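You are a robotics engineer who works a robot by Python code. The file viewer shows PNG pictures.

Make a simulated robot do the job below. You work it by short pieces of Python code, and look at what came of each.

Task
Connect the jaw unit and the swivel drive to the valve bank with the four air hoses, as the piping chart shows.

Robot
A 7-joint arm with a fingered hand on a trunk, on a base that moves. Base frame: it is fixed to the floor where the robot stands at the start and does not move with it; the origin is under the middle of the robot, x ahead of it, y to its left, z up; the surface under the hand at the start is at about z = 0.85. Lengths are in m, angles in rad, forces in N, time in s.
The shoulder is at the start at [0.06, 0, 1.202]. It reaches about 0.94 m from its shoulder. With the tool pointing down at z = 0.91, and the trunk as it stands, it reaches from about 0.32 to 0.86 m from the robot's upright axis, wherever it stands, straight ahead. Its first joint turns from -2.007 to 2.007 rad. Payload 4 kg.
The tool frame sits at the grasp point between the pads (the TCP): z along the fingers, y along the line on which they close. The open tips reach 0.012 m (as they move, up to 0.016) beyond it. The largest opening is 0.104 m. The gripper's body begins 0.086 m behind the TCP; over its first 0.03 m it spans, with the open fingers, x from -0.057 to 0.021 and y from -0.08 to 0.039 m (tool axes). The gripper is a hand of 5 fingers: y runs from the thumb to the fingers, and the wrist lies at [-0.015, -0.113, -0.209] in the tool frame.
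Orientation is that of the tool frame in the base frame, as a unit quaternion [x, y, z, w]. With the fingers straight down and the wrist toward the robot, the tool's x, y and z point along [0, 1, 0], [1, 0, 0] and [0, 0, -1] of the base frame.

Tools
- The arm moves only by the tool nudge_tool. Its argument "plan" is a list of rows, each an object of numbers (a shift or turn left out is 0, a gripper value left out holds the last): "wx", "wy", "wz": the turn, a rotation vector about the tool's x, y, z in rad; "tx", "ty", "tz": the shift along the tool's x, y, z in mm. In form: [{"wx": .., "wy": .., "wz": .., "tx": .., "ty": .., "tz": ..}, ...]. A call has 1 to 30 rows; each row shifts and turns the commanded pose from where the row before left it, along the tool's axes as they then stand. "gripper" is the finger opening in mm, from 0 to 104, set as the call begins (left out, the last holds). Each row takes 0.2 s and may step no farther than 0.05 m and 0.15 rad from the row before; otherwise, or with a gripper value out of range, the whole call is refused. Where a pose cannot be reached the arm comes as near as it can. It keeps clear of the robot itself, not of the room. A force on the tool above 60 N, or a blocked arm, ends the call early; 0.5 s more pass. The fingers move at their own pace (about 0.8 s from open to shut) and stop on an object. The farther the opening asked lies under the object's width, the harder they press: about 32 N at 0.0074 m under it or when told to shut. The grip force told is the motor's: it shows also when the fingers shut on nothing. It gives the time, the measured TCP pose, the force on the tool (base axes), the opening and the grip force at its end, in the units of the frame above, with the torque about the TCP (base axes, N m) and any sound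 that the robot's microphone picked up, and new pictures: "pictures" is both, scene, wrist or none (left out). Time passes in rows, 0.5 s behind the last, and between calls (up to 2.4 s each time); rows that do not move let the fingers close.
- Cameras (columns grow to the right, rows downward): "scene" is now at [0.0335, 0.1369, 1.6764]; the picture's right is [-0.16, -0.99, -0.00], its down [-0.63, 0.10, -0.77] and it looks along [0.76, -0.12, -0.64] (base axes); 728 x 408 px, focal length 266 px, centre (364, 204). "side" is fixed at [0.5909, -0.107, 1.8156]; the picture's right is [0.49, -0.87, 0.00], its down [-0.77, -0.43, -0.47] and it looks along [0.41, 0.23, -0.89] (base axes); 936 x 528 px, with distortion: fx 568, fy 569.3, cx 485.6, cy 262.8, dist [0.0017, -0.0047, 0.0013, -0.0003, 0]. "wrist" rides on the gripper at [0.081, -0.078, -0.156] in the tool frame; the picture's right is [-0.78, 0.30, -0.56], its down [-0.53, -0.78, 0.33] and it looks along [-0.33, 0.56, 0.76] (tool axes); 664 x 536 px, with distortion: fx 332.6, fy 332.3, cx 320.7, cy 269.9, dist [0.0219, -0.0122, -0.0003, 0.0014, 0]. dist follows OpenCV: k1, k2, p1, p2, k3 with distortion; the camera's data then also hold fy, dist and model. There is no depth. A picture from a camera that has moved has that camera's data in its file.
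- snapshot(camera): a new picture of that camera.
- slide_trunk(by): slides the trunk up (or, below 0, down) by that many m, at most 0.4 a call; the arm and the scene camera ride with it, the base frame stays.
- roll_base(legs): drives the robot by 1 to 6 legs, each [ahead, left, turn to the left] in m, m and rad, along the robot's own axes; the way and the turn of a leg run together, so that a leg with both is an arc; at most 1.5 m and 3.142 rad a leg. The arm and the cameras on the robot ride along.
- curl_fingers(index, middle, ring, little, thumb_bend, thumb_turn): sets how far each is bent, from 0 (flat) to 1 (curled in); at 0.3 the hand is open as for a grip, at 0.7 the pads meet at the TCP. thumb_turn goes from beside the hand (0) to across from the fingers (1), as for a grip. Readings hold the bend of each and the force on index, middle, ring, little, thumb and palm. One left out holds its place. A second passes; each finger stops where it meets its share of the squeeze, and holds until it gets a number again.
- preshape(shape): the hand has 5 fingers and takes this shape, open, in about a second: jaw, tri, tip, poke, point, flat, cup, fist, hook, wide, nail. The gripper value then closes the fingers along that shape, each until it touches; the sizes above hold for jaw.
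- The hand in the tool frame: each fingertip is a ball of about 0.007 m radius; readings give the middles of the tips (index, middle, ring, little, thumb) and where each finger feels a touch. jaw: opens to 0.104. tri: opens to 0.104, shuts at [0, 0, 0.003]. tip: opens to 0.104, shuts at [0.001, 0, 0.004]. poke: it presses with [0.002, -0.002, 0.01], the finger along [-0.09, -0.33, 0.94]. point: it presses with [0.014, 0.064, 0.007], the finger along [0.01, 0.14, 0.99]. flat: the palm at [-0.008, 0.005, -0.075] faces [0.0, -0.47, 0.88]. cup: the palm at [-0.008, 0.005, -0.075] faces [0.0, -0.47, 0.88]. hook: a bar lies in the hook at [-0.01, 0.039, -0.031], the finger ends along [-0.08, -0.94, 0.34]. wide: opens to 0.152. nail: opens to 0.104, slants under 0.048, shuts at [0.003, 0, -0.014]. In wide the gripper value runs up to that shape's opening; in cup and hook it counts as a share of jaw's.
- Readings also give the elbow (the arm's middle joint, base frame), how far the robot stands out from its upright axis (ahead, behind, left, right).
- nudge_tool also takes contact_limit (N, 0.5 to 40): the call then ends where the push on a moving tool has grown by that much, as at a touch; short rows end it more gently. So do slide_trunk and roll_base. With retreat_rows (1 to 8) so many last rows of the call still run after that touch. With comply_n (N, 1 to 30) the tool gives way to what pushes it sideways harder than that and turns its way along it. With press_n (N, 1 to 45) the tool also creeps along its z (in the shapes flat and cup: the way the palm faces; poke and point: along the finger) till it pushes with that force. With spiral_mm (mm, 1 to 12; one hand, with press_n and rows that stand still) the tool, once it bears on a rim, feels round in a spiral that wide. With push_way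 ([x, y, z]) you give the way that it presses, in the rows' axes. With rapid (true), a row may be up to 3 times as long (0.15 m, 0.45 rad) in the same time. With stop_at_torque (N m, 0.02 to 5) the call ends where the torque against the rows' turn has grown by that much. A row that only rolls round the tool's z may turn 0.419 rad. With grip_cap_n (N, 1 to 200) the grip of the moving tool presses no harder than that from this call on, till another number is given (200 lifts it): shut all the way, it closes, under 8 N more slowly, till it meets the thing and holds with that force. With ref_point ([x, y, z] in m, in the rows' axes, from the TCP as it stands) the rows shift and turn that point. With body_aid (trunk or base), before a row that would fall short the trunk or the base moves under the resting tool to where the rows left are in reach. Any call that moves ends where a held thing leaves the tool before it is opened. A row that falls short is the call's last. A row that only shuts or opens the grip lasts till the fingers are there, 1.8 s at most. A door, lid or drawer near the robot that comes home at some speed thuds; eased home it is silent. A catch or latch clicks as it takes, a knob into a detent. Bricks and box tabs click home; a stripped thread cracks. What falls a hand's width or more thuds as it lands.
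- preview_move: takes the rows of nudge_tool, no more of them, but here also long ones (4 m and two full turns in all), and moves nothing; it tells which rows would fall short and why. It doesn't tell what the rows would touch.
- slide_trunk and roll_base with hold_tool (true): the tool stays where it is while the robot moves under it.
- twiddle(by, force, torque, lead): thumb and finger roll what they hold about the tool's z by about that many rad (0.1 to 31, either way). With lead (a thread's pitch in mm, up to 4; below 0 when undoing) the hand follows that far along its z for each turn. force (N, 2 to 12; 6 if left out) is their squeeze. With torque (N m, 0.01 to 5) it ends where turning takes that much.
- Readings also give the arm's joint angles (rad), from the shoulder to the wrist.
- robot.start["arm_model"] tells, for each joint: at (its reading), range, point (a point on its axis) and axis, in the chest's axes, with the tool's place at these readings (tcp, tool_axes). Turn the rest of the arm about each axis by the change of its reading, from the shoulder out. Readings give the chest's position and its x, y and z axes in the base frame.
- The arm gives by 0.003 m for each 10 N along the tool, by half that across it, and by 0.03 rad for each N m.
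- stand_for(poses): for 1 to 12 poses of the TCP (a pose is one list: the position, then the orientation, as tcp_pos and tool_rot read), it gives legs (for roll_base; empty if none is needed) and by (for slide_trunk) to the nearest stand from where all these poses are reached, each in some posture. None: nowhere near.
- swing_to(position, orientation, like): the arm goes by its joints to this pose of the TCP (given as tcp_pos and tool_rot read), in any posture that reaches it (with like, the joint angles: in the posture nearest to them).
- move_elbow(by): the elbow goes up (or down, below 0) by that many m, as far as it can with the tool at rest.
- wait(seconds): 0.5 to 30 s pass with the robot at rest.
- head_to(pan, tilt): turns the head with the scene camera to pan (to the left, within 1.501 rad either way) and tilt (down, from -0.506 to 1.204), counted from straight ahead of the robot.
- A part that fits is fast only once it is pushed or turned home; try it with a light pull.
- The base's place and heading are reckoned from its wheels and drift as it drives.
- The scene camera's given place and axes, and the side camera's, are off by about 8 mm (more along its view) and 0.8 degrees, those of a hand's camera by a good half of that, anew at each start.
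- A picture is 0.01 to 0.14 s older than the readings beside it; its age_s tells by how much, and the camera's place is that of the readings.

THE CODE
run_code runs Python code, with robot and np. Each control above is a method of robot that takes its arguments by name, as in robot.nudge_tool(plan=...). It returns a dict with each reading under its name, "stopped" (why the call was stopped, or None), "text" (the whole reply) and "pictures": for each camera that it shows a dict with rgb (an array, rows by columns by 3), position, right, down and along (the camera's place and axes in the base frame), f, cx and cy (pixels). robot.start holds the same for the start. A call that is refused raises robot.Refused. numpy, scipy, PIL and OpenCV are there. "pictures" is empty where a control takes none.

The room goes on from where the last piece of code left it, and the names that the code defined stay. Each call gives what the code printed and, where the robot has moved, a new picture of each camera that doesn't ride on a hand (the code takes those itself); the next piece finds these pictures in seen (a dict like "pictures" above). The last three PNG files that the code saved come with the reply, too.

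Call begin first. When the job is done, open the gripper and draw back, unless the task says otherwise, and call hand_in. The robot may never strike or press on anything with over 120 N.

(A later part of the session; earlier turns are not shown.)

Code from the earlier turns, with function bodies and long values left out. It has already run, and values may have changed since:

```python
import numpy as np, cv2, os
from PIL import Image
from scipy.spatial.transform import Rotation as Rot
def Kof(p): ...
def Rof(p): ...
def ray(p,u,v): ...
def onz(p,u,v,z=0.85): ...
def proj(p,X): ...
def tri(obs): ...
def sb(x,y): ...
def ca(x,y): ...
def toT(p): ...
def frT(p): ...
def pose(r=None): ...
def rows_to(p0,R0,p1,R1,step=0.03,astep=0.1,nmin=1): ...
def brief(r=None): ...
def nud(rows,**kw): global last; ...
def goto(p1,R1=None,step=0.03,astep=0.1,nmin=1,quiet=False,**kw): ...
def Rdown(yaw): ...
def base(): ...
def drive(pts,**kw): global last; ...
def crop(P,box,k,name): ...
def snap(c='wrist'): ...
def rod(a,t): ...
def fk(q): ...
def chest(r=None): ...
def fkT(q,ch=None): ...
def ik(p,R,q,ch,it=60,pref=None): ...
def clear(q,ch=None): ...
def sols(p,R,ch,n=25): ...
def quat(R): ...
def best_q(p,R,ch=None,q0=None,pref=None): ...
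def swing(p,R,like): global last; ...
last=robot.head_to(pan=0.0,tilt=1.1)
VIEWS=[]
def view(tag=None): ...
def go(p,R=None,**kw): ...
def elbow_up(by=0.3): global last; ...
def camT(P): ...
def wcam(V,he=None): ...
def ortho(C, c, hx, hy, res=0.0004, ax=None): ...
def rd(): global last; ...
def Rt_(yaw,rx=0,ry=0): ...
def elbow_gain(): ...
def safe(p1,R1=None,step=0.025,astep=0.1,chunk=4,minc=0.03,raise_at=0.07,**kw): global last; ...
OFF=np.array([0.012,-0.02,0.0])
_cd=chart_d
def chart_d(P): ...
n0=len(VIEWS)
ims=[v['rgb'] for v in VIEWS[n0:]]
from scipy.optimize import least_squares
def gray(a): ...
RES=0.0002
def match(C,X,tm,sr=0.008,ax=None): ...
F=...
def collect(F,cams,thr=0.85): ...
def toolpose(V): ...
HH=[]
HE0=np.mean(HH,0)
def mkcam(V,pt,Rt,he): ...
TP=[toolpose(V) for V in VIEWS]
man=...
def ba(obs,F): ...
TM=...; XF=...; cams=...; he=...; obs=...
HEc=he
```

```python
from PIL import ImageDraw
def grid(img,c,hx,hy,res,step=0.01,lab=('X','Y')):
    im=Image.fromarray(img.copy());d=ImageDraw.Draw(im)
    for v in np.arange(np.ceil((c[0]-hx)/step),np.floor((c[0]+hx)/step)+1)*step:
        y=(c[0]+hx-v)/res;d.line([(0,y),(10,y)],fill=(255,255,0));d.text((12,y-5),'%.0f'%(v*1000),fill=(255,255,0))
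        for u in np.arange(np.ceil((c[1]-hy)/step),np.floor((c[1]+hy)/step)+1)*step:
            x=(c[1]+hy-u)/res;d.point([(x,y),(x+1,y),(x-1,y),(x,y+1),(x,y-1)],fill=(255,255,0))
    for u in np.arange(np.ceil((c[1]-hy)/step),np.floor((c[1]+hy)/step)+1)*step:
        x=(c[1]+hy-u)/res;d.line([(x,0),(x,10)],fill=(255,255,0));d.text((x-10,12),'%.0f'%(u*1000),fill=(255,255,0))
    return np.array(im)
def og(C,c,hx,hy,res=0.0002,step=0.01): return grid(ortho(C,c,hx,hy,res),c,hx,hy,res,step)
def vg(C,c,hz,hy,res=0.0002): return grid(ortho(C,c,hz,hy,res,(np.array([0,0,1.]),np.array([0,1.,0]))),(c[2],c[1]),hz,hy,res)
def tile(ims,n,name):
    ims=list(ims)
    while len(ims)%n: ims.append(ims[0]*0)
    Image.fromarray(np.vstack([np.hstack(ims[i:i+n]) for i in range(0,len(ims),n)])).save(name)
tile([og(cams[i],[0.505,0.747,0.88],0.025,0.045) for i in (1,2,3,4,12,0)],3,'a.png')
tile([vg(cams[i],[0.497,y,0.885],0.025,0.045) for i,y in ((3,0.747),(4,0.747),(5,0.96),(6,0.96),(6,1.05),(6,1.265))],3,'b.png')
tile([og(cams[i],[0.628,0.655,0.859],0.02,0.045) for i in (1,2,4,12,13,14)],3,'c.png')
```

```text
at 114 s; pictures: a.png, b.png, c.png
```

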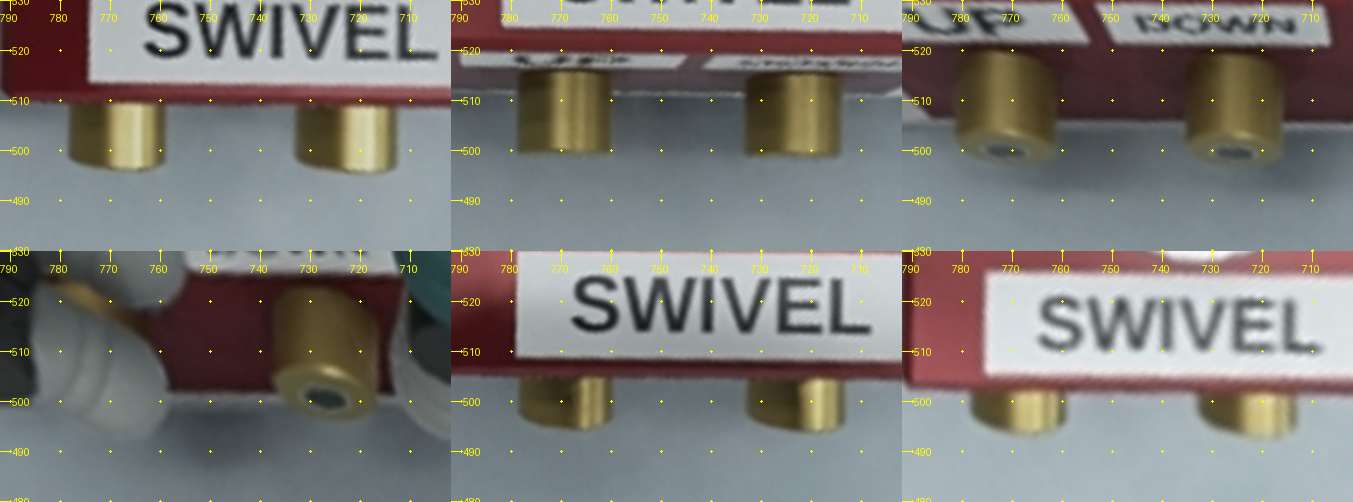

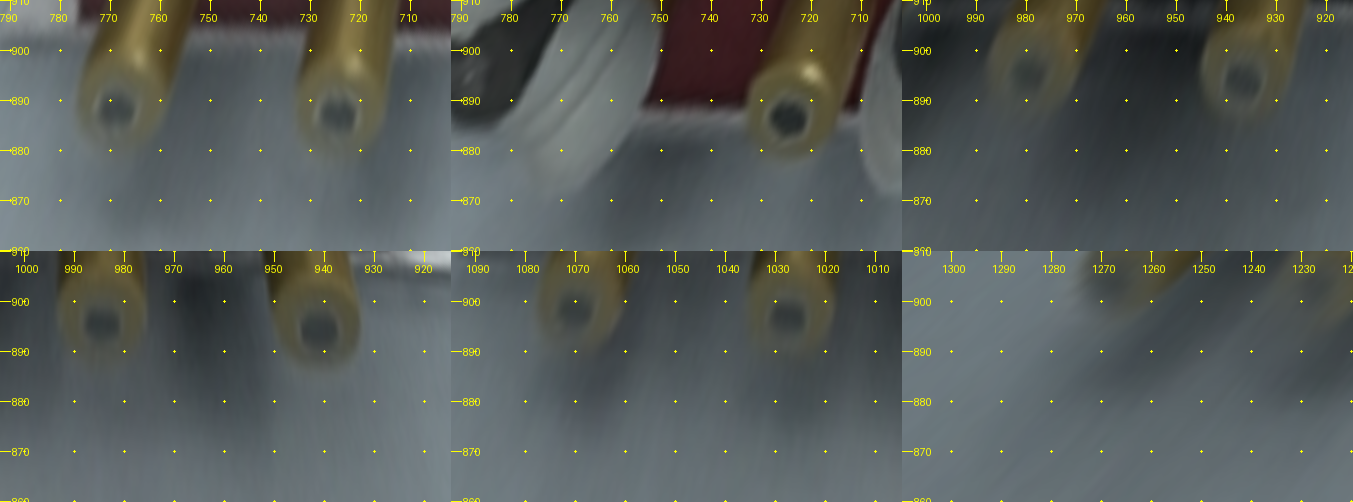

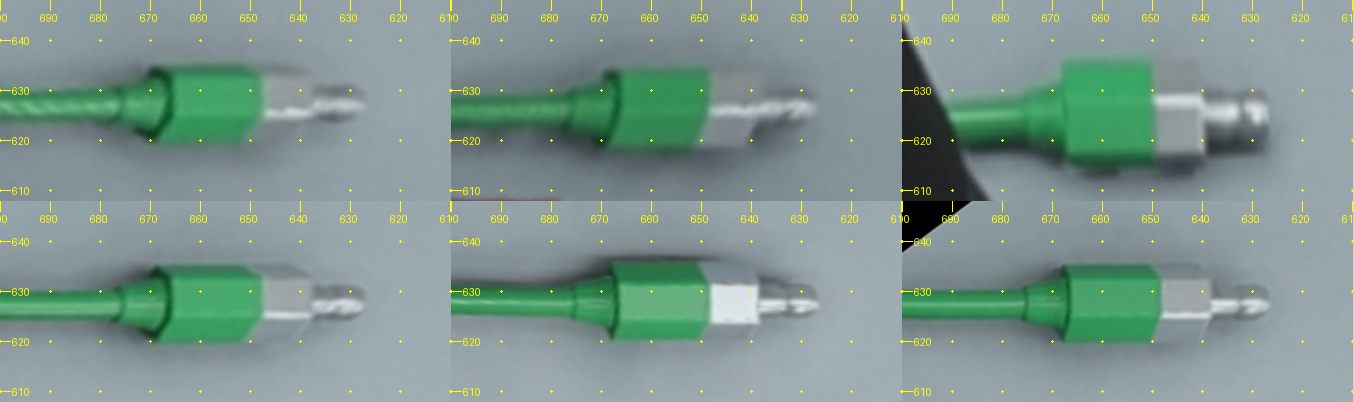

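```python
PY=dict(DOWN=0.7248,UP=0.7698,Y2B=0.939,Y2A=0.984,Y1B=1.029,Y1A=1.074,SHUT=1.243,OPEN=1.288)
PORT={k:np.array([0.498+0.007*(y-0.747),y,0.885]) for k,y in PY.items()}
def circ(c,ax,r,n=40):
    ax=np.array(ax,float);ax/=np.linalg.norm(ax);a=np.cross(ax,[0,0,1.]);a/=np.linalg.norm(a);b=np.cross(ax,a);t=np.linspace(0,2*np.pi,n+1)
    return c+r*(np.cos(t)[:,None]*a+np.sin(t)[:,None]*b)
def zoom(C,X,half=40,k=6,lines=(),pts=()):
    u,v=np.round(proj(C,X)[0]).astype(int)
    im=Image.fromarray(C['rgb']).crop((u-half,v-half,u+half,v+half)).resize((2*half*k,2*half*k),Image.BICUBIC);d=ImageDraw.Draw(im)
    f=lambda P:[tuple(x) for x in (proj(C,P)-[u-half,v-half]+0.5)*k]
    for L,col in lines:d.line(f(L),fill=col)
    for P,col in pts:
        for x,y in f(P): d.ellipse((x-2,y-2,x+2,y+2),outline=col)
    return np.array(im)
def portlines(P,ax=(1,0,0)): return [(circ(P,ax,0.009),(255,0,255)),(circ(P,ax,0.004),(0,255,255)),(circ(P+0.016*np.array(ax),ax,0.009),(255,0,255))]
tile([zoom(cams[i],PORT[k],22,7,portlines(PORT[k])) for i,k in [(1,'UP'),(2,'UP'),(3,'UP'),(4,'DOWN'),(12,'UP'),(14,'DOWN'),(5,'Y2B'),(6,'Y2B'),(6,'Y1A'),(7,'Y1A'),(9,'Y2A'),(10,'Y1B'),(6,'SHUT'),(6,'OPEN'),(5,'OPEN')]],5,'a.png')
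safe([0.42,0.57,0.93],Rdown(-88))
def cam():
    rd();V=dict(snap());V['pose']=pose();C=mkcam(V,*toolpose(V),HEc);return C
C=cam()
tile([og(C,[0.41,0.56,0.8565],0.03,0.05),og(cams[13],[0.41,0.56,0.8565],0.03,0.05),og(cams[1],[0.41,0.56,0.8565],0.03,0.05)],3,'b.png')
Image.fromarray(C['rgb']).save('c.png')
```

```text
t 119.8 p [0.4195 0.57   0.931 ] x [ 0.036 -0.999 -0.003] z [-0.001  0.002 -1.   ] F [ 0.  -0.5 -0.2] w 0.03 g 0.0 stop None
   q [0.827, 1.501, 0.351, 1.131, 2.32, -1.244, -0.175] elb [0.336 0.642 1.427] ff [0.1, 0.1, 0.0, 0.1, 0.1, 0.0]
   ! joints allow a turn about the tool's z of: [3.665, -2.967]
   clear [(0.111, 0.2), (0.129, 0.209), (0.145, 0.238), (0.161, 0.243)]
at 120 s; pictures: scene, side, a.png, b.png, c.png
```

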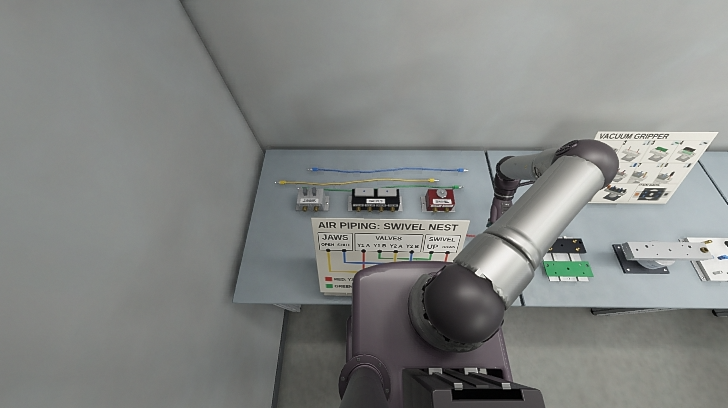

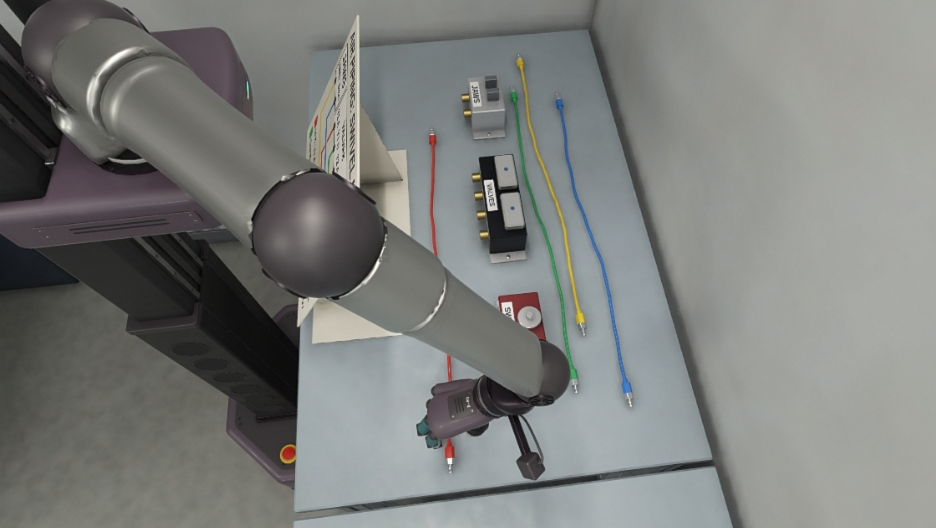

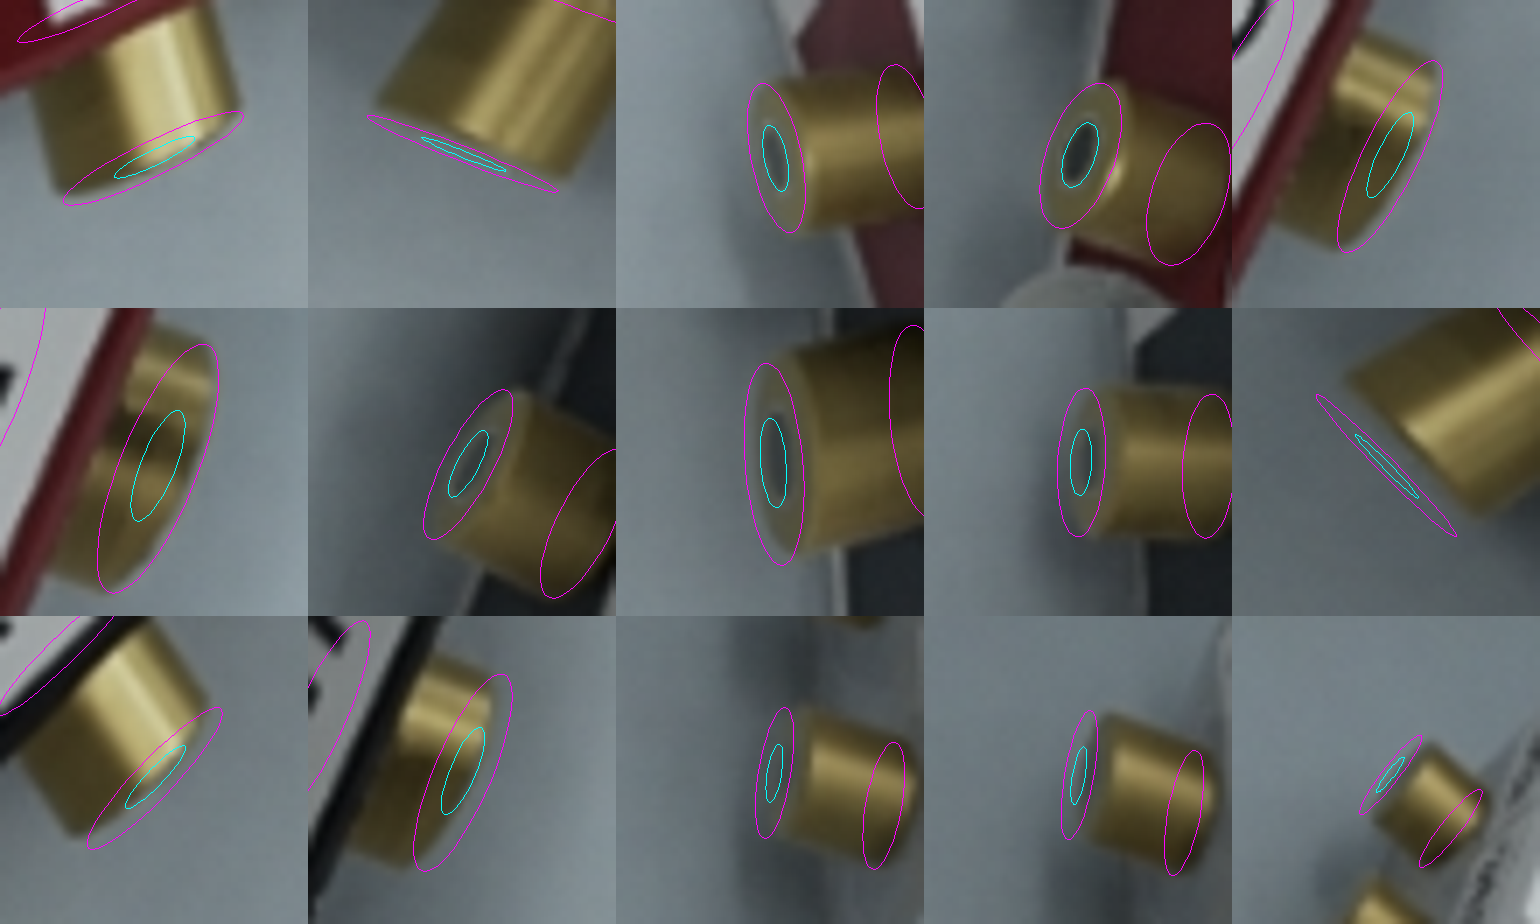

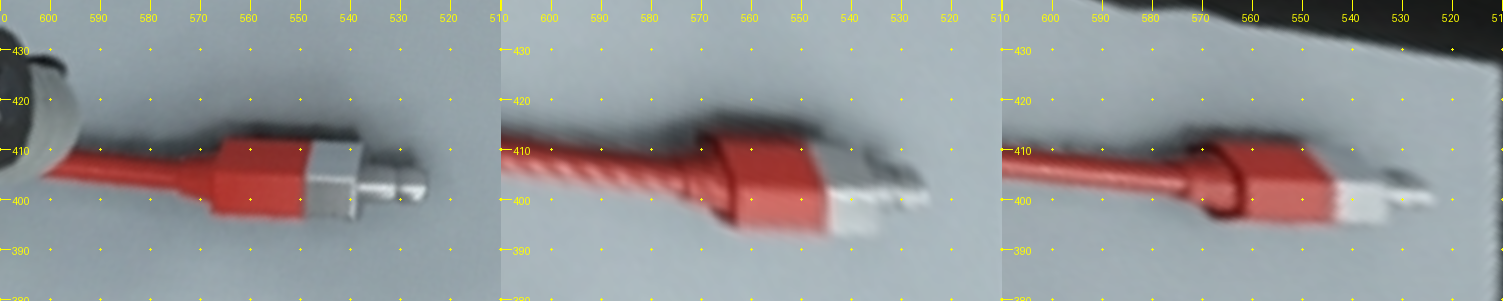

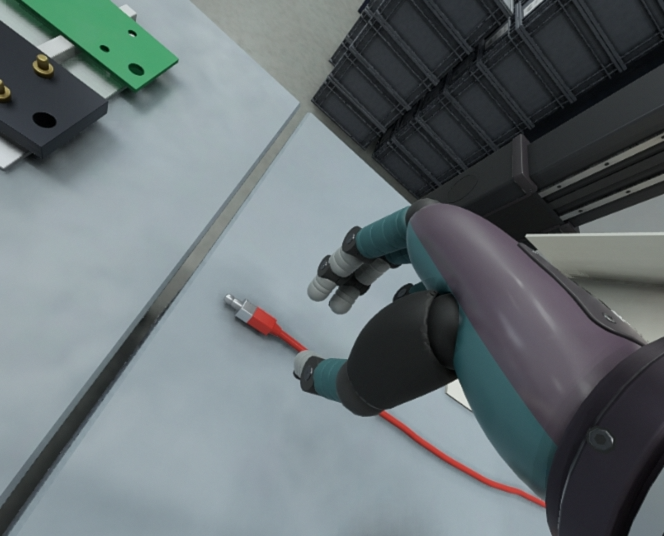

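```python
YAWU=-0.0105
PORT={k:np.array([0.4988-YAWU*(y-0.747),y,0.885]) for k,y in PY.items()}
Rg=Rdown(-92.3)
go([0.4043,0.554,0.875],Rg,step=0.015)
go([0.4043,0.554,0.870],Rg)
C=cam();print(C['tool'][0])
tile([og(C,[0.405,0.555,0.8565],0.04,0.05)],1,'a.png')
nud([dict(tz=1.0)]*14,contact_limit=2.5);brief();print(last['fingertips'])
```

```text
t 121.8 p [0.4041 0.5552 0.8737] x [-0.038 -0.999  0.002] z [ 0.001 -0.003 -1.   ] F [-0.1 -0.7 -1.3] w 0.03 g 0.1 stop None
   q [0.841, 1.67, 0.323, 0.946, 2.342, -1.227, -0.195] elb [0.334 0.64  1.374] ff [0.0, 0.0, 0.0, 0.1, 0.1, 0.0]
   ! joints allow a turn about the tool's z of: [3.491, -6.283]
   clear (0.142, 0.257)
t 122.4 p [0.404  0.554  0.8703] x [-0.046 -0.999  0.001] z [-0.004 -0.001 -1.   ] F [ 0.1  0.  -0.6] w 0.03 g 0.1 stop None
   q [0.841, 1.684, 0.325, 0.927, 2.346, -1.234, -0.197] elb [0.332 0.639 1.37 ] ff [0.1, 0.1, 0.1, 0.1, 0.0, 0.1]
   ! joints allow a turn about the tool's z of: [3.491, -6.283]
   clear (0.14, 0.257)
[0.4045 0.5545 0.8703]
t 125.8 p [0.4034 0.554  0.8626] x [-0.046 -0.999  0.003] z [-0.003 -0.003 -1.   ] F [0.1 0.  0.3] w 0.0305 g 0.1 stop stopped in row 12: the force on the tool changed by as much as was asked; the commanded pose now lies on the row's line, as far along as the tool got
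   q [0.84, 1.707, 0.325, 0.901, 2.342, -1.234, -0.201] elb [0.332 0.639 1.359] ff [0.1, 0.1, 0.0, 0.0, 0.1, 0.1]
   ! joints allow a turn about the tool's z of: [3.491, -6.283]
   ! stopped in row 12: the force on the tool changed by as much as was asked; the commanded pose now lies on the row's line, as far along as the tool got
[[0.0089, 0.0227, 0.0036], [-0.0089, 0.0223, 0.0038], [-0.0241, -0.0066, -0.0552], [-0.0361, -0.008, -0.0618], [0.0002, -0.0232, 0.0029]]
at 126 s; pictures: scene, side, a.png
```

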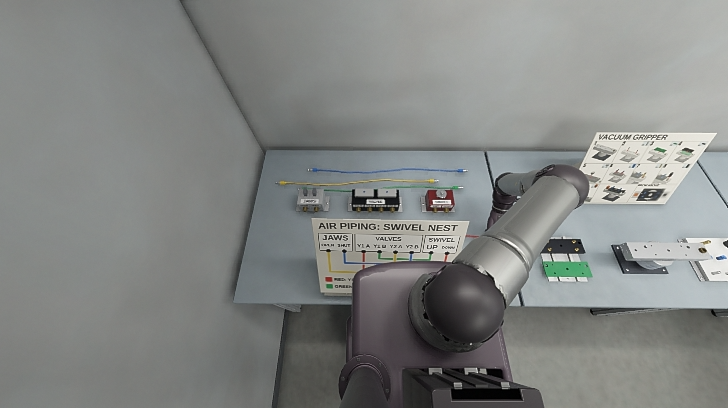

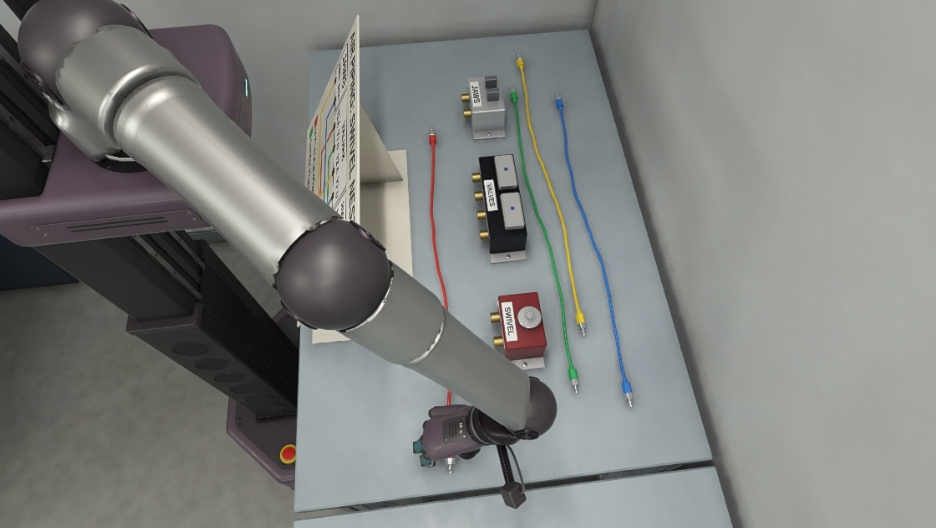

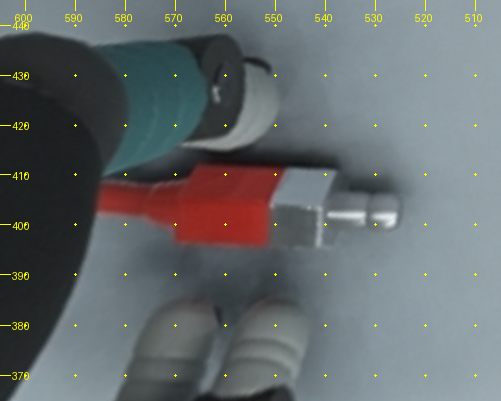

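```python
nud([dict(tz=0.5),{}],gripper=20)
nud([{}]*4,gripper=0,grip_cap_n=25);brief();print(last['fingertips'],last['bend'])
C1=cam();print(C1['tool'][0])
nud([dict(tz=-5)]*2+[dict(tz=-10)]*2);brief();print(last['fingertips'])
C2=cam()
def toolcam(C):
    # camera in the tool frame
    return mkcam(C,np.zeros(3),np.eye(3),HEc)
def pluglines(c,d,up=(0,0,-1),roll=0):
    d=np.array(d,float);d/=np.linalg.norm(d);c=np.array(c,float)
    return [(np.array([c-0.022*d,c+0.026*d]),(0,255,255)),(circ(c+0.026*d,d,0.002),(255,0,255)),(circ(c+0.014*d,d,0.007),(255,0,255)),(circ(c-0.014*d,d,0.007),(255,0,255))]
tile([zoom(toolcam(c),[0.005,0,0.005],60,5,pluglines([0.0015,0,0.005],[1,0,0]),[(np.array(last['fingertips'])[[0,1,4]],(255,255,0))]) for c in (C1,C2)],2,'a.png')
print(last['text'])
```

```text
t 129.1 p [0.4033 0.5525 0.8626] x [-0.046 -0.999  0.001] z [-0.003 -0.001 -1.   ] F [0.6 0.2 4.2] w 0.0095 g 4.8 stop None
   q [0.838, 1.707, 0.326, 0.899, 2.342, -1.236, -0.201] elb [0.328 0.636 1.357] ff [2.7, 3.7, 0.0, 0.1, 6.5, 0.1]
   ! mean force: [0.0, -0.35, 3.85]
   ! touch: [[0.0093, 0.0067, 0.0069], [-0.0068, 0.0077, 0.0056], -, -, [-0.0001, -0.0088, 0.0059]]
   ! joints allow a turn about the tool's z of: [3.491, -6.283]
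[[0.0088, 0.0126, 0.0044], [-0.0085, 0.0127, 0.0044], [-0.025, -0.0059, -0.06], [-0.037, -0.0084, -0.0665], [-0.0002, -0.0134, 0.0027]] [0.66, 0.66, 0.98, 0.99, 0.66, 1.0]
[0.404  0.5532 0.8628]
t 131.0 p [0.4045 0.5557 0.8809] x [-0.046 -0.999 -0.001] z [-0.002  0.001 -1.   ] F [ 0.2 -0.   1. ] w 0.0001 g 11.4 stop stopped in row 4: the held thing left the tool; the commanded pose is now the measured one
   q [0.85, 1.653, 0.333, 0.965, 2.337, -1.236, -0.185] elb [0.327 0.637 1.379] ff [0.1, 0.1, 0.0, 0.0, 0.0, 0.0]
   ! joints allow a turn about the tool's z of: [3.491, -6.283]
   ! stopped in row 4: the held thing left the tool; the commanded pose is now the measured one
[[0.0084, 0.0067, 0.0037], [-0.0088, 0.0053, 0.004], [-0.0249, -0.0077, -0.0561], [-0.0359, -0.0079, -0.0622], [-0.0001, -0.0059, 0.0036]]
t: 131.5
tcp_pos: [0.6872, -0.0005, 0.8808]
tool_rot: [-0.287, 0.958, 0.0, -0.001]
ft_force: [0.6, 0.1, -0.3]
mean force: [0.16, -0.04, -0.12]
wrist_torque: [0.0, 0.0, 0.01]
gripper_width: 0.0001
grasp_force: 25.0
shape: tri
bend: [0.7, 0.71, 0.97, 0.99, 0.7, 1.0]
finger forces: [0.1, 0.0, 0.0, 0.0, 0.0, 0.0]
fingertips: [[0.0024, 0.006, 0.0027], [-0.0093, 0.0029, 0.0032], [-0.024, -0.0067, -0.0586], [-0.036, -0.0083, -0.0644], [-0.0007, -0.0014, 0.0027]]
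joint angles: [0.85, 1.653, 0.333, 0.965, 2.337, -1.236, -0.185]
elbow: [0.7074, 0.1103, 1.3789]
trunk travel left (down, up): [-0.987, 0.003]
robot x, y, heading: [0.7516, 0.4957, -0.941]
stands out: [0.539, 0.276, 0.276, 0.381]
chest position: [0.7487, 0.4938, 1.4066]
chest axes: [[0.5898, -0.8075, -0.0015], [0.8075, 0.5898, 0.0009], [0.0002, -0.0017, 1.0]]
head pan, tilt: [-0.002, 1.1]
at 132 s; pictures: scene, side, a.png
```

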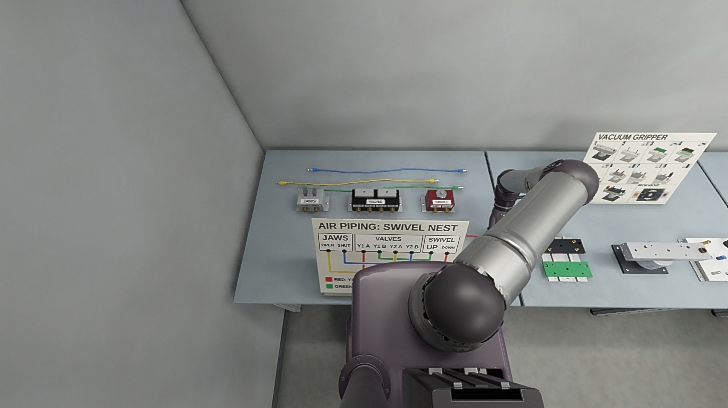

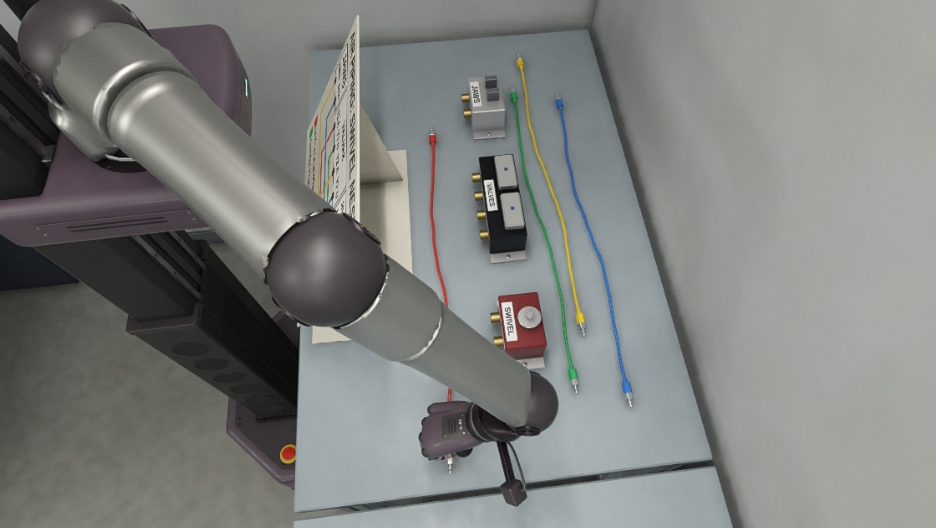

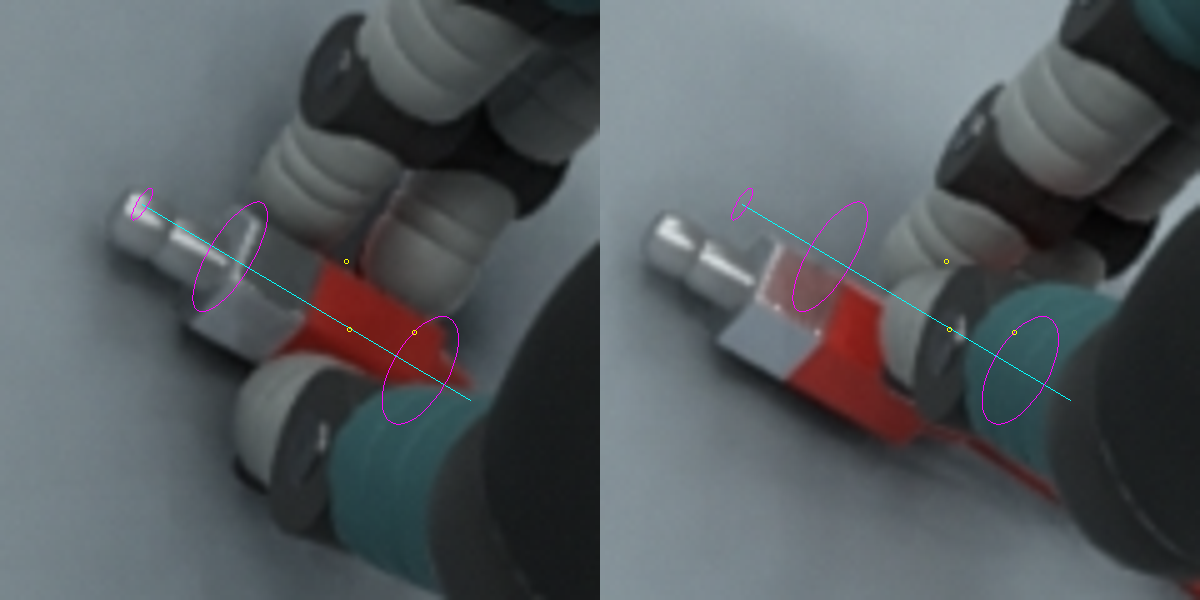

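```python
nud([dict(tz=-5)]*2,gripper=28)
C=cam();tile([og(C,[0.405,0.555,0.8565],0.04,0.05)],1,'a.png');print(C['tool'][0])
```

```text
[0.4046 0.5556 0.89  ]
at 133 s; pictures: scene, side, a.png
```

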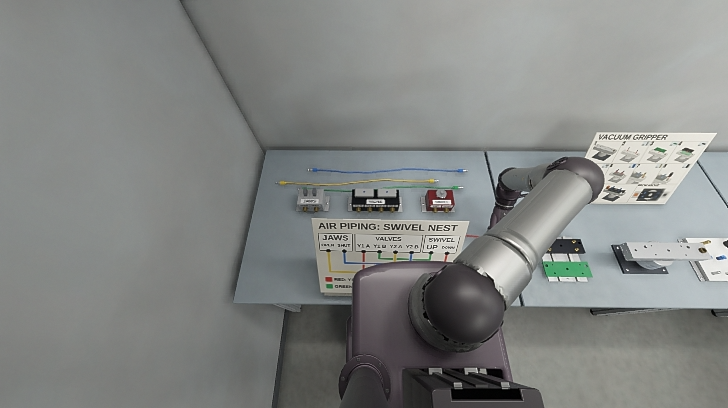

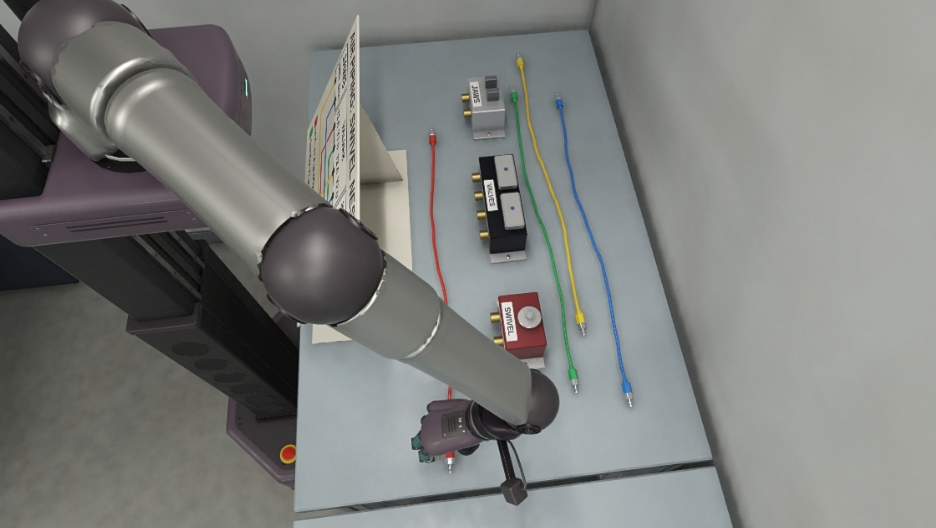

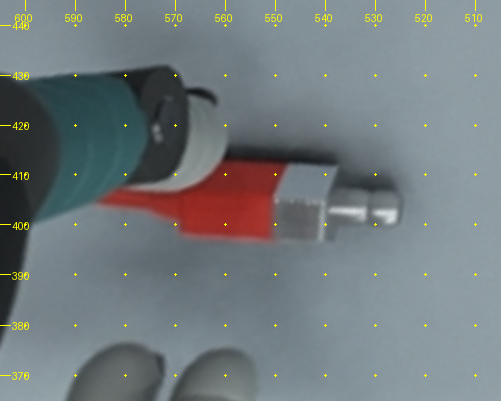

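```python
def info():
    print('   tips',[last['fingertips'][i] for i in (0,1,4)],'touch',last.get('touch'))
Rg=Rt_(-92.3,-2.6)
goto([0.4047,0.554,0.868],Rg,step=0.012,gripper=23,quiet=True)
goto([0.4047,0.554,0.8635],Rg,step=0.012)
nud([{}]*5,press_n=4);brief();info()
nud([{}]*5,press_n=4,gripper=0,grip_cap_n=6);brief();info()
C1=cam()
tile([zoom(toolcam(c),[0.005,0,0.005],60,5,pluglines([0.0015,0,0.005],[1,0,0]),[(np.array(last['fingertips'])[[0,1,4]],(255,255,0))]) for c in (C1,)],1,'a.png')
```

```text
t 134.8 p [0.4052 0.554  0.8615] x [-0.037 -0.999  0.001] z [-0.046  0.001 -0.999] F [-0.   0.3  2.7] w 0.0217 g 0.1 stop None
   q [0.82, 1.738, 0.333, 0.834, 2.334, -1.304, -0.218] elb [0.334 0.649 1.346] ff [0.0, 0.0, 0.1, 0.0, 2.4, 0.0]
   ! touch: [-, -, -, -, [0.003, -0.0212, 0.0117]]
   ! joints allow a turn about the tool's z of: [3.491, -6.283]
t 136.5 p [0.4052 0.5541 0.8617] x [-0.048 -0.999  0.001] z [-0.046  0.001 -0.999] F [-0.4  0.   3.7] w 0.0224 g 0.0 stop None
   q [0.822, 1.74, 0.337, 0.831, 2.337, -1.307, -0.216] elb [0.332 0.646 1.347] ff [0.1, 0.0, 0.1, 0.0, 3.4, 0.0]
   ! mean force: [0.27, 0.35, 3.27]
   ! touch: [-, -, -, -, [0.0039, -0.0229, 0.0122]]
   ! joints allow a turn about the tool's z of: [3.491, -6.283]
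   tips [[0.0085, 0.0186, 0.0045], [-0.0089, 0.0193, 0.0041], [0.0006, -0.0198, 0.0028]] touch [None, None, None, None, [0.0039, -0.0229, 0.0122]]
t 138.2 p [0.4061 0.5535 0.8624] x [-0.048 -0.999  0.001] z [-0.046  0.001 -0.999] F [ 1.3 -0.4  3.9] w 0.007 g 4.5 stop None
   q [0.82, 1.738, 0.337, 0.829, 2.337, -1.309, -0.216] elb [0.332 0.646 1.347] ff [3.0, 2.7, 0.0, 0.0, 7.9, 0.0]
   ! mean force: [0.05, -0.61, 3.75]
   ! touch: [[0.0078, 0.0057, 0.0074], [-0.0099, 0.0067, 0.0071], -, -, [0.0008, -0.0116, 0.0065]]
   ! joints allow a turn about the tool's z of: [3.491, -6.283]
   tips [[0.0092, 0.0103, 0.0034], [-0.0093, 0.011, 0.0039], [0.0002, -0.0153, 0.0039]] touch [[0.0078, 0.0057, 0.0074], [-0.0099, 0.0067, 0.0071], None, None, [0.0008, -0.0116, 0.0065]]
at 139 s; pictures: scene, side, a.png
```

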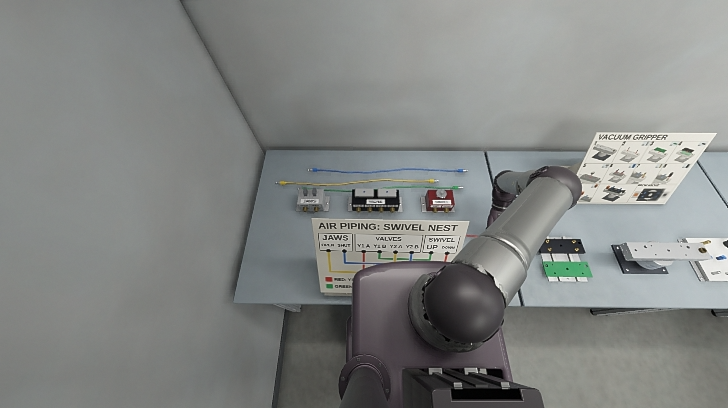

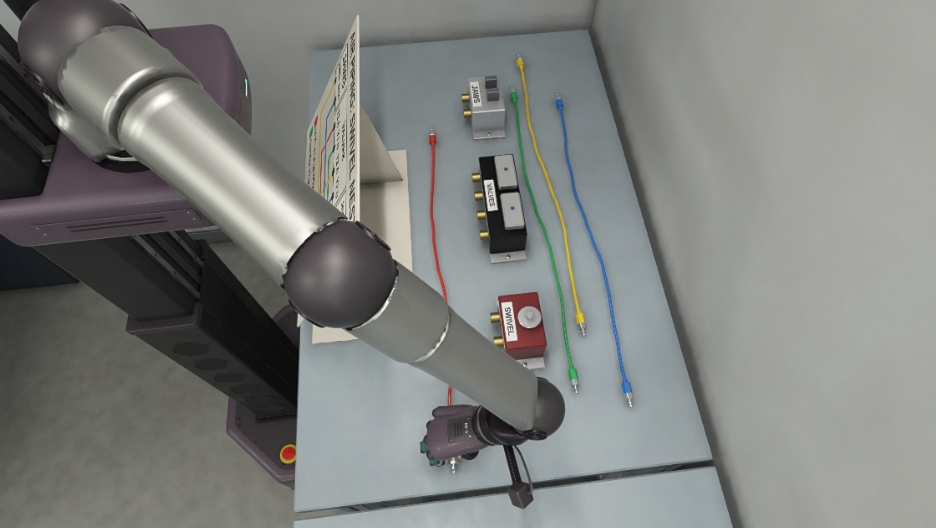

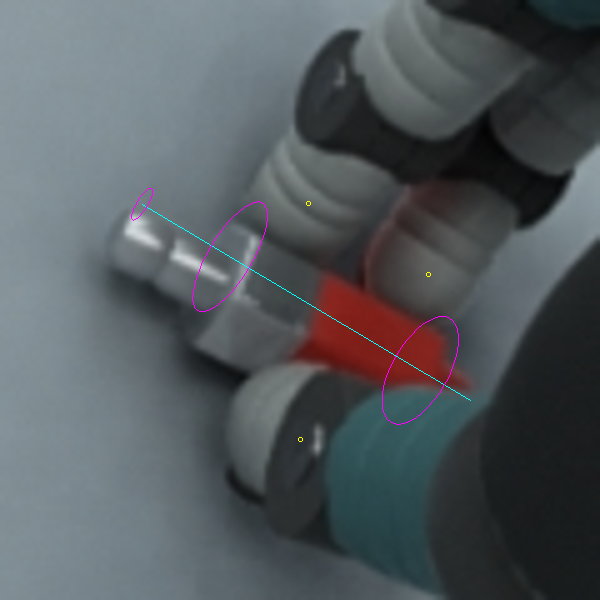

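```python
nud([{},dict(tz=-3),dict(tz=-3)],gripper=22,grip_cap_n=200)
Rg=Rt_(-90.5,1.0)
goto([0.4062,0.554,0.866],Rg,step=0.012)
C=cam();tile([og(C,[0.405,0.555,0.8565],0.04,0.05)],1,'b.png');print(C['tool'][0])
goto([0.4062,0.554,0.863],Rg,step=0.012,quiet=True)
nud([{}]*6,press_n=8);brief();info()
nud([{}]*6,press_n=8,gripper=0,grip_cap_n=15);brief();info()
C1=cam()
tile([zoom(toolcam(c),[0.005,0,0.005],60,5,pluglines([0.0015,0,0.005],[1,0,0]),[(np.array(last['fingertips'])[[0,1,4]],(255,255,0))]) for c in (C1,)],1,'a.png')
```

```text
t 141.1 p [0.4078 0.5538 0.8687] x [-0.008 -1.    -0.002] z [ 0.022  0.001 -1.   ] F [ 0.2 -0.2 -0.7] w 0.0231 g 0.1 stop None
   q [0.85, 1.679, 0.339, 0.948, 2.307, -1.203, -0.206] elb [0.33  0.635 1.369] ff [0.1, 0.1, 0.0, 0.0, 0.0, 0.0]
   ! joints allow a turn about the tool's z of: [3.665, -6.283]
[0.407  0.5545 0.8684]
t 143.6 p [0.4049 0.5536 0.8618] x [-0.006 -1.     0.002] z [ 0.012 -0.002 -1.   ] F [-2.   0.6  7.2] w 0.0236 g 0.1 stop None
   q [0.845, 1.7, 0.337, 0.923, 2.304, -1.211, -0.208] elb [0.329 0.637 1.362] ff [5.7, 1.3, 0.1, 0.0, 0.1, 0.0]
   ! mean force: [-0.75, 0.63, 6.36]
   ! touch: [[0.0101, 0.0188, 0.0123], [-0.0112, 0.0164, 0.0118], -, -, -]
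   ! joints allow a turn about the tool's z of: [3.665, -6.283]
   tips [[0.0078, 0.0185, 0.0034], [-0.0081, 0.0178, 0.0041], [0.0001, -0.0191, 0.003]] touch [[0.0101, 0.0188, 0.0123], [-0.0112, 0.0164, 0.0118], None, None, None]
t 145.5 p [0.4051 0.5534 0.8617] x [-0.008 -1.     0.002] z [ 0.018 -0.002 -1.   ] F [-1.7 -0.5  7.2] w 0.011 g 15.0 stop None
   q [0.848, 1.698, 0.337, 0.927, 2.304, -1.206, -0.209] elb [0.328 0.637 1.363] ff [6.8, 7.9, 0.0, 0.0, 14.2, 0.0]
   ! mean force: [-1.22, 1.52, 8.15]
   ! touch: [[0.0078, 0.006, 0.0051], [-0.0092, 0.007, 0.0051], -, -, [-0.0005, -0.0084, 0.0049]]
   ! joints allow a turn about the tool's z of: [3.665, -6.283]
   tips [[0.0082, 0.0116, 0.0038], [-0.0085, 0.0114, 0.004], [-0.0005, -0.0138, 0.0024]] touch [[0.0078, 0.006, 0.0051], [-0.0092, 0.007, 0.0051], None, None, [-0.0005, -0.0084, 0.0049]]
at 146 s; pictures: scene, side, b.png, a.png
```

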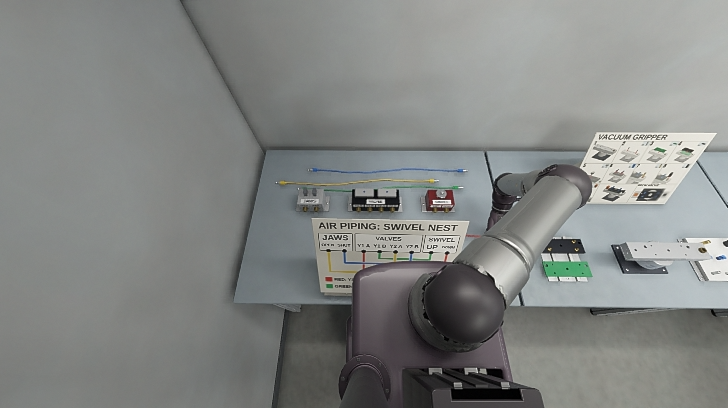

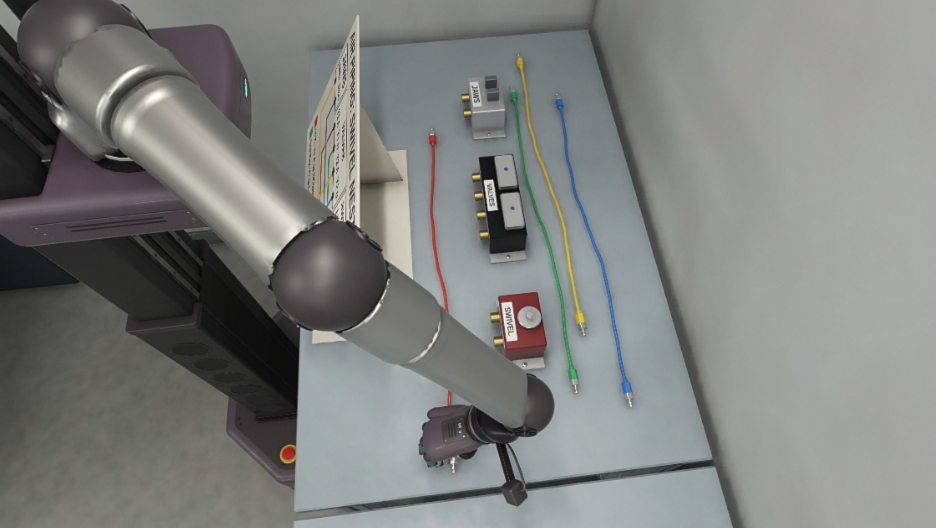

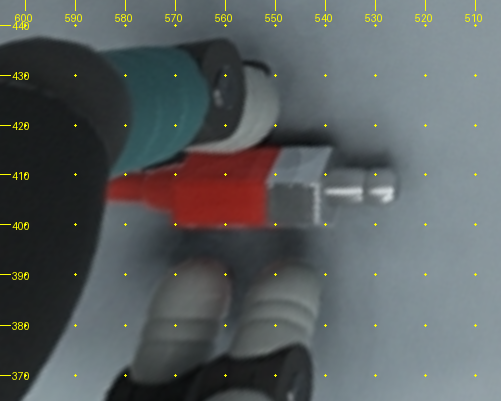

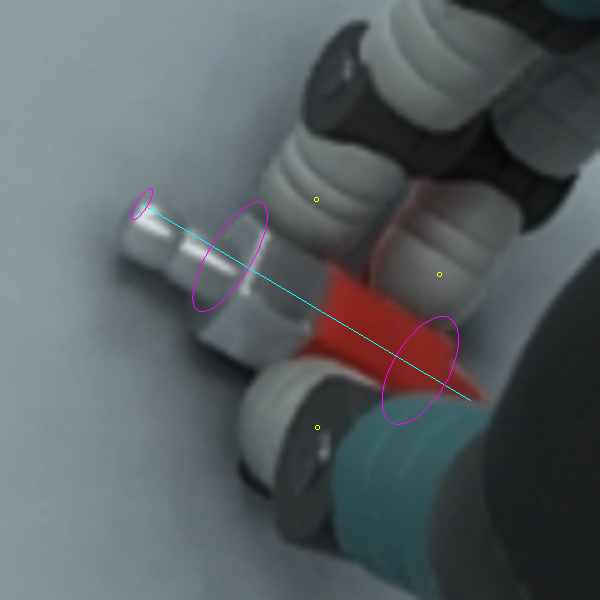

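```python
def showgrip(cs,name='a.png',c=[0.0015,0,0.005],d=[1,0,0]):
    tile([zoom(toolcam(x),[0.005,0,0.005],50,5,pluglines(c,d)) for x in cs],min(3,len(cs)),name)
nud([dict(tz=-2)]*4);brief();info();C2=cam()
if not last['stopped'] and last['gripper_width']>0.005:
    nud([dict(tz=-5)]*4);brief();info()
last=robot.wait(seconds=3);C3=cam();brief();info()
showgrip([C1,C2,C3])
```

```text
t 147.5 p [0.4051 0.5524 0.8675] x [-0.008 -1.    -0.001] z [ 0.017  0.001 -1.   ] F [-0.6  0.6 -0.1] w 0.0076 g 14.7 stop None
   q [0.852, 1.681, 0.34, 0.949, 2.302, -1.204, -0.204] elb [0.328 0.635 1.368] ff [2.8, 6.2, 0.0, 0.1, 8.0, 0.0]
   ! touch: [[0.0077, 0.0047, 0.0035], [-0.0061, 0.0049, 0.0091], -, -, [0.0005, -0.0061, 0.0027]]
   ! joints allow a turn about the tool's z of: [3.665, -6.283]
   tips [[0.0079, 0.0066, 0.0024], [-0.0088, 0.0077, 0.0045], [0.0007, -0.0085, 0.0009]] touch [[0.0077, 0.0047, 0.0035], [-0.0061, 0.0049, 0.0091], None, None, [0.0005, -0.0061, 0.0027]]
t 149.2 p [0.4062 0.5531 0.8861] x [-0.006 -1.     0.   ] z [ 0.021 -0.001 -1.   ] F [ 0.8  0.1 -0.4] w 0.0064 g 15.3 stop None
   q [0.862, 1.625, 0.346, 1.012, 2.302, -1.208, -0.192] elb [0.328 0.631 1.389] ff [2.6, 9.0, 0.0, 0.0, 11.2, 0.0]
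   ! touch: [[0.0086, 0.0034, 0.0063], [-0.0092, 0.0056, 0.0081], -, -, [-0.004, -0.0075, 0.0064]]
   ! joints allow a turn about the tool's z of: [3.665, -6.283]
   tips [[0.007, 0.0053, 0.0034], [-0.0113, 0.0077, 0.0031], [-0.0012, -0.0079, 0.0016]] touch [[0.0086, 0.0034, 0.0063], [-0.0092, 0.0056, 0.0081], None, None, [-0.004, -0.0075, 0.0064]]
t 152.7 p [0.4061 0.5533 0.8861] x [-0.004 -1.    -0.   ] z [ 0.019  0.    -1.   ] F [ 0.2  0.1 -0.5] w 0.0027 g 14.6 stop None
   q [0.862, 1.625, 0.346, 1.012, 2.302, -1.208, -0.192] elb [0.328 0.631 1.389] ff [3.9, 7.0, 0.0, 0.0, 12.1, 0.0]
   ! mean force: [0.05, -0.05, 0.38]
   ! touch: [[0.011, 0.0017, 0.0082], [-0.0084, 0.0029, 0.0063], -, -, [-0.0034, -0.0087, 0.0083]]
   tips [[0.0078, 0.0033, 0.0016], [-0.008, 0.0087, 0.0043], [0.0005, -0.0079, 0.0017]] touch [[0.011, 0.0017, 0.0082], [-0.0084, 0.0029, 0.0063], None, None, [-0.0034, -0.0087, 0.0083]]
at 153 s; pictures: scene, side, a.png
```

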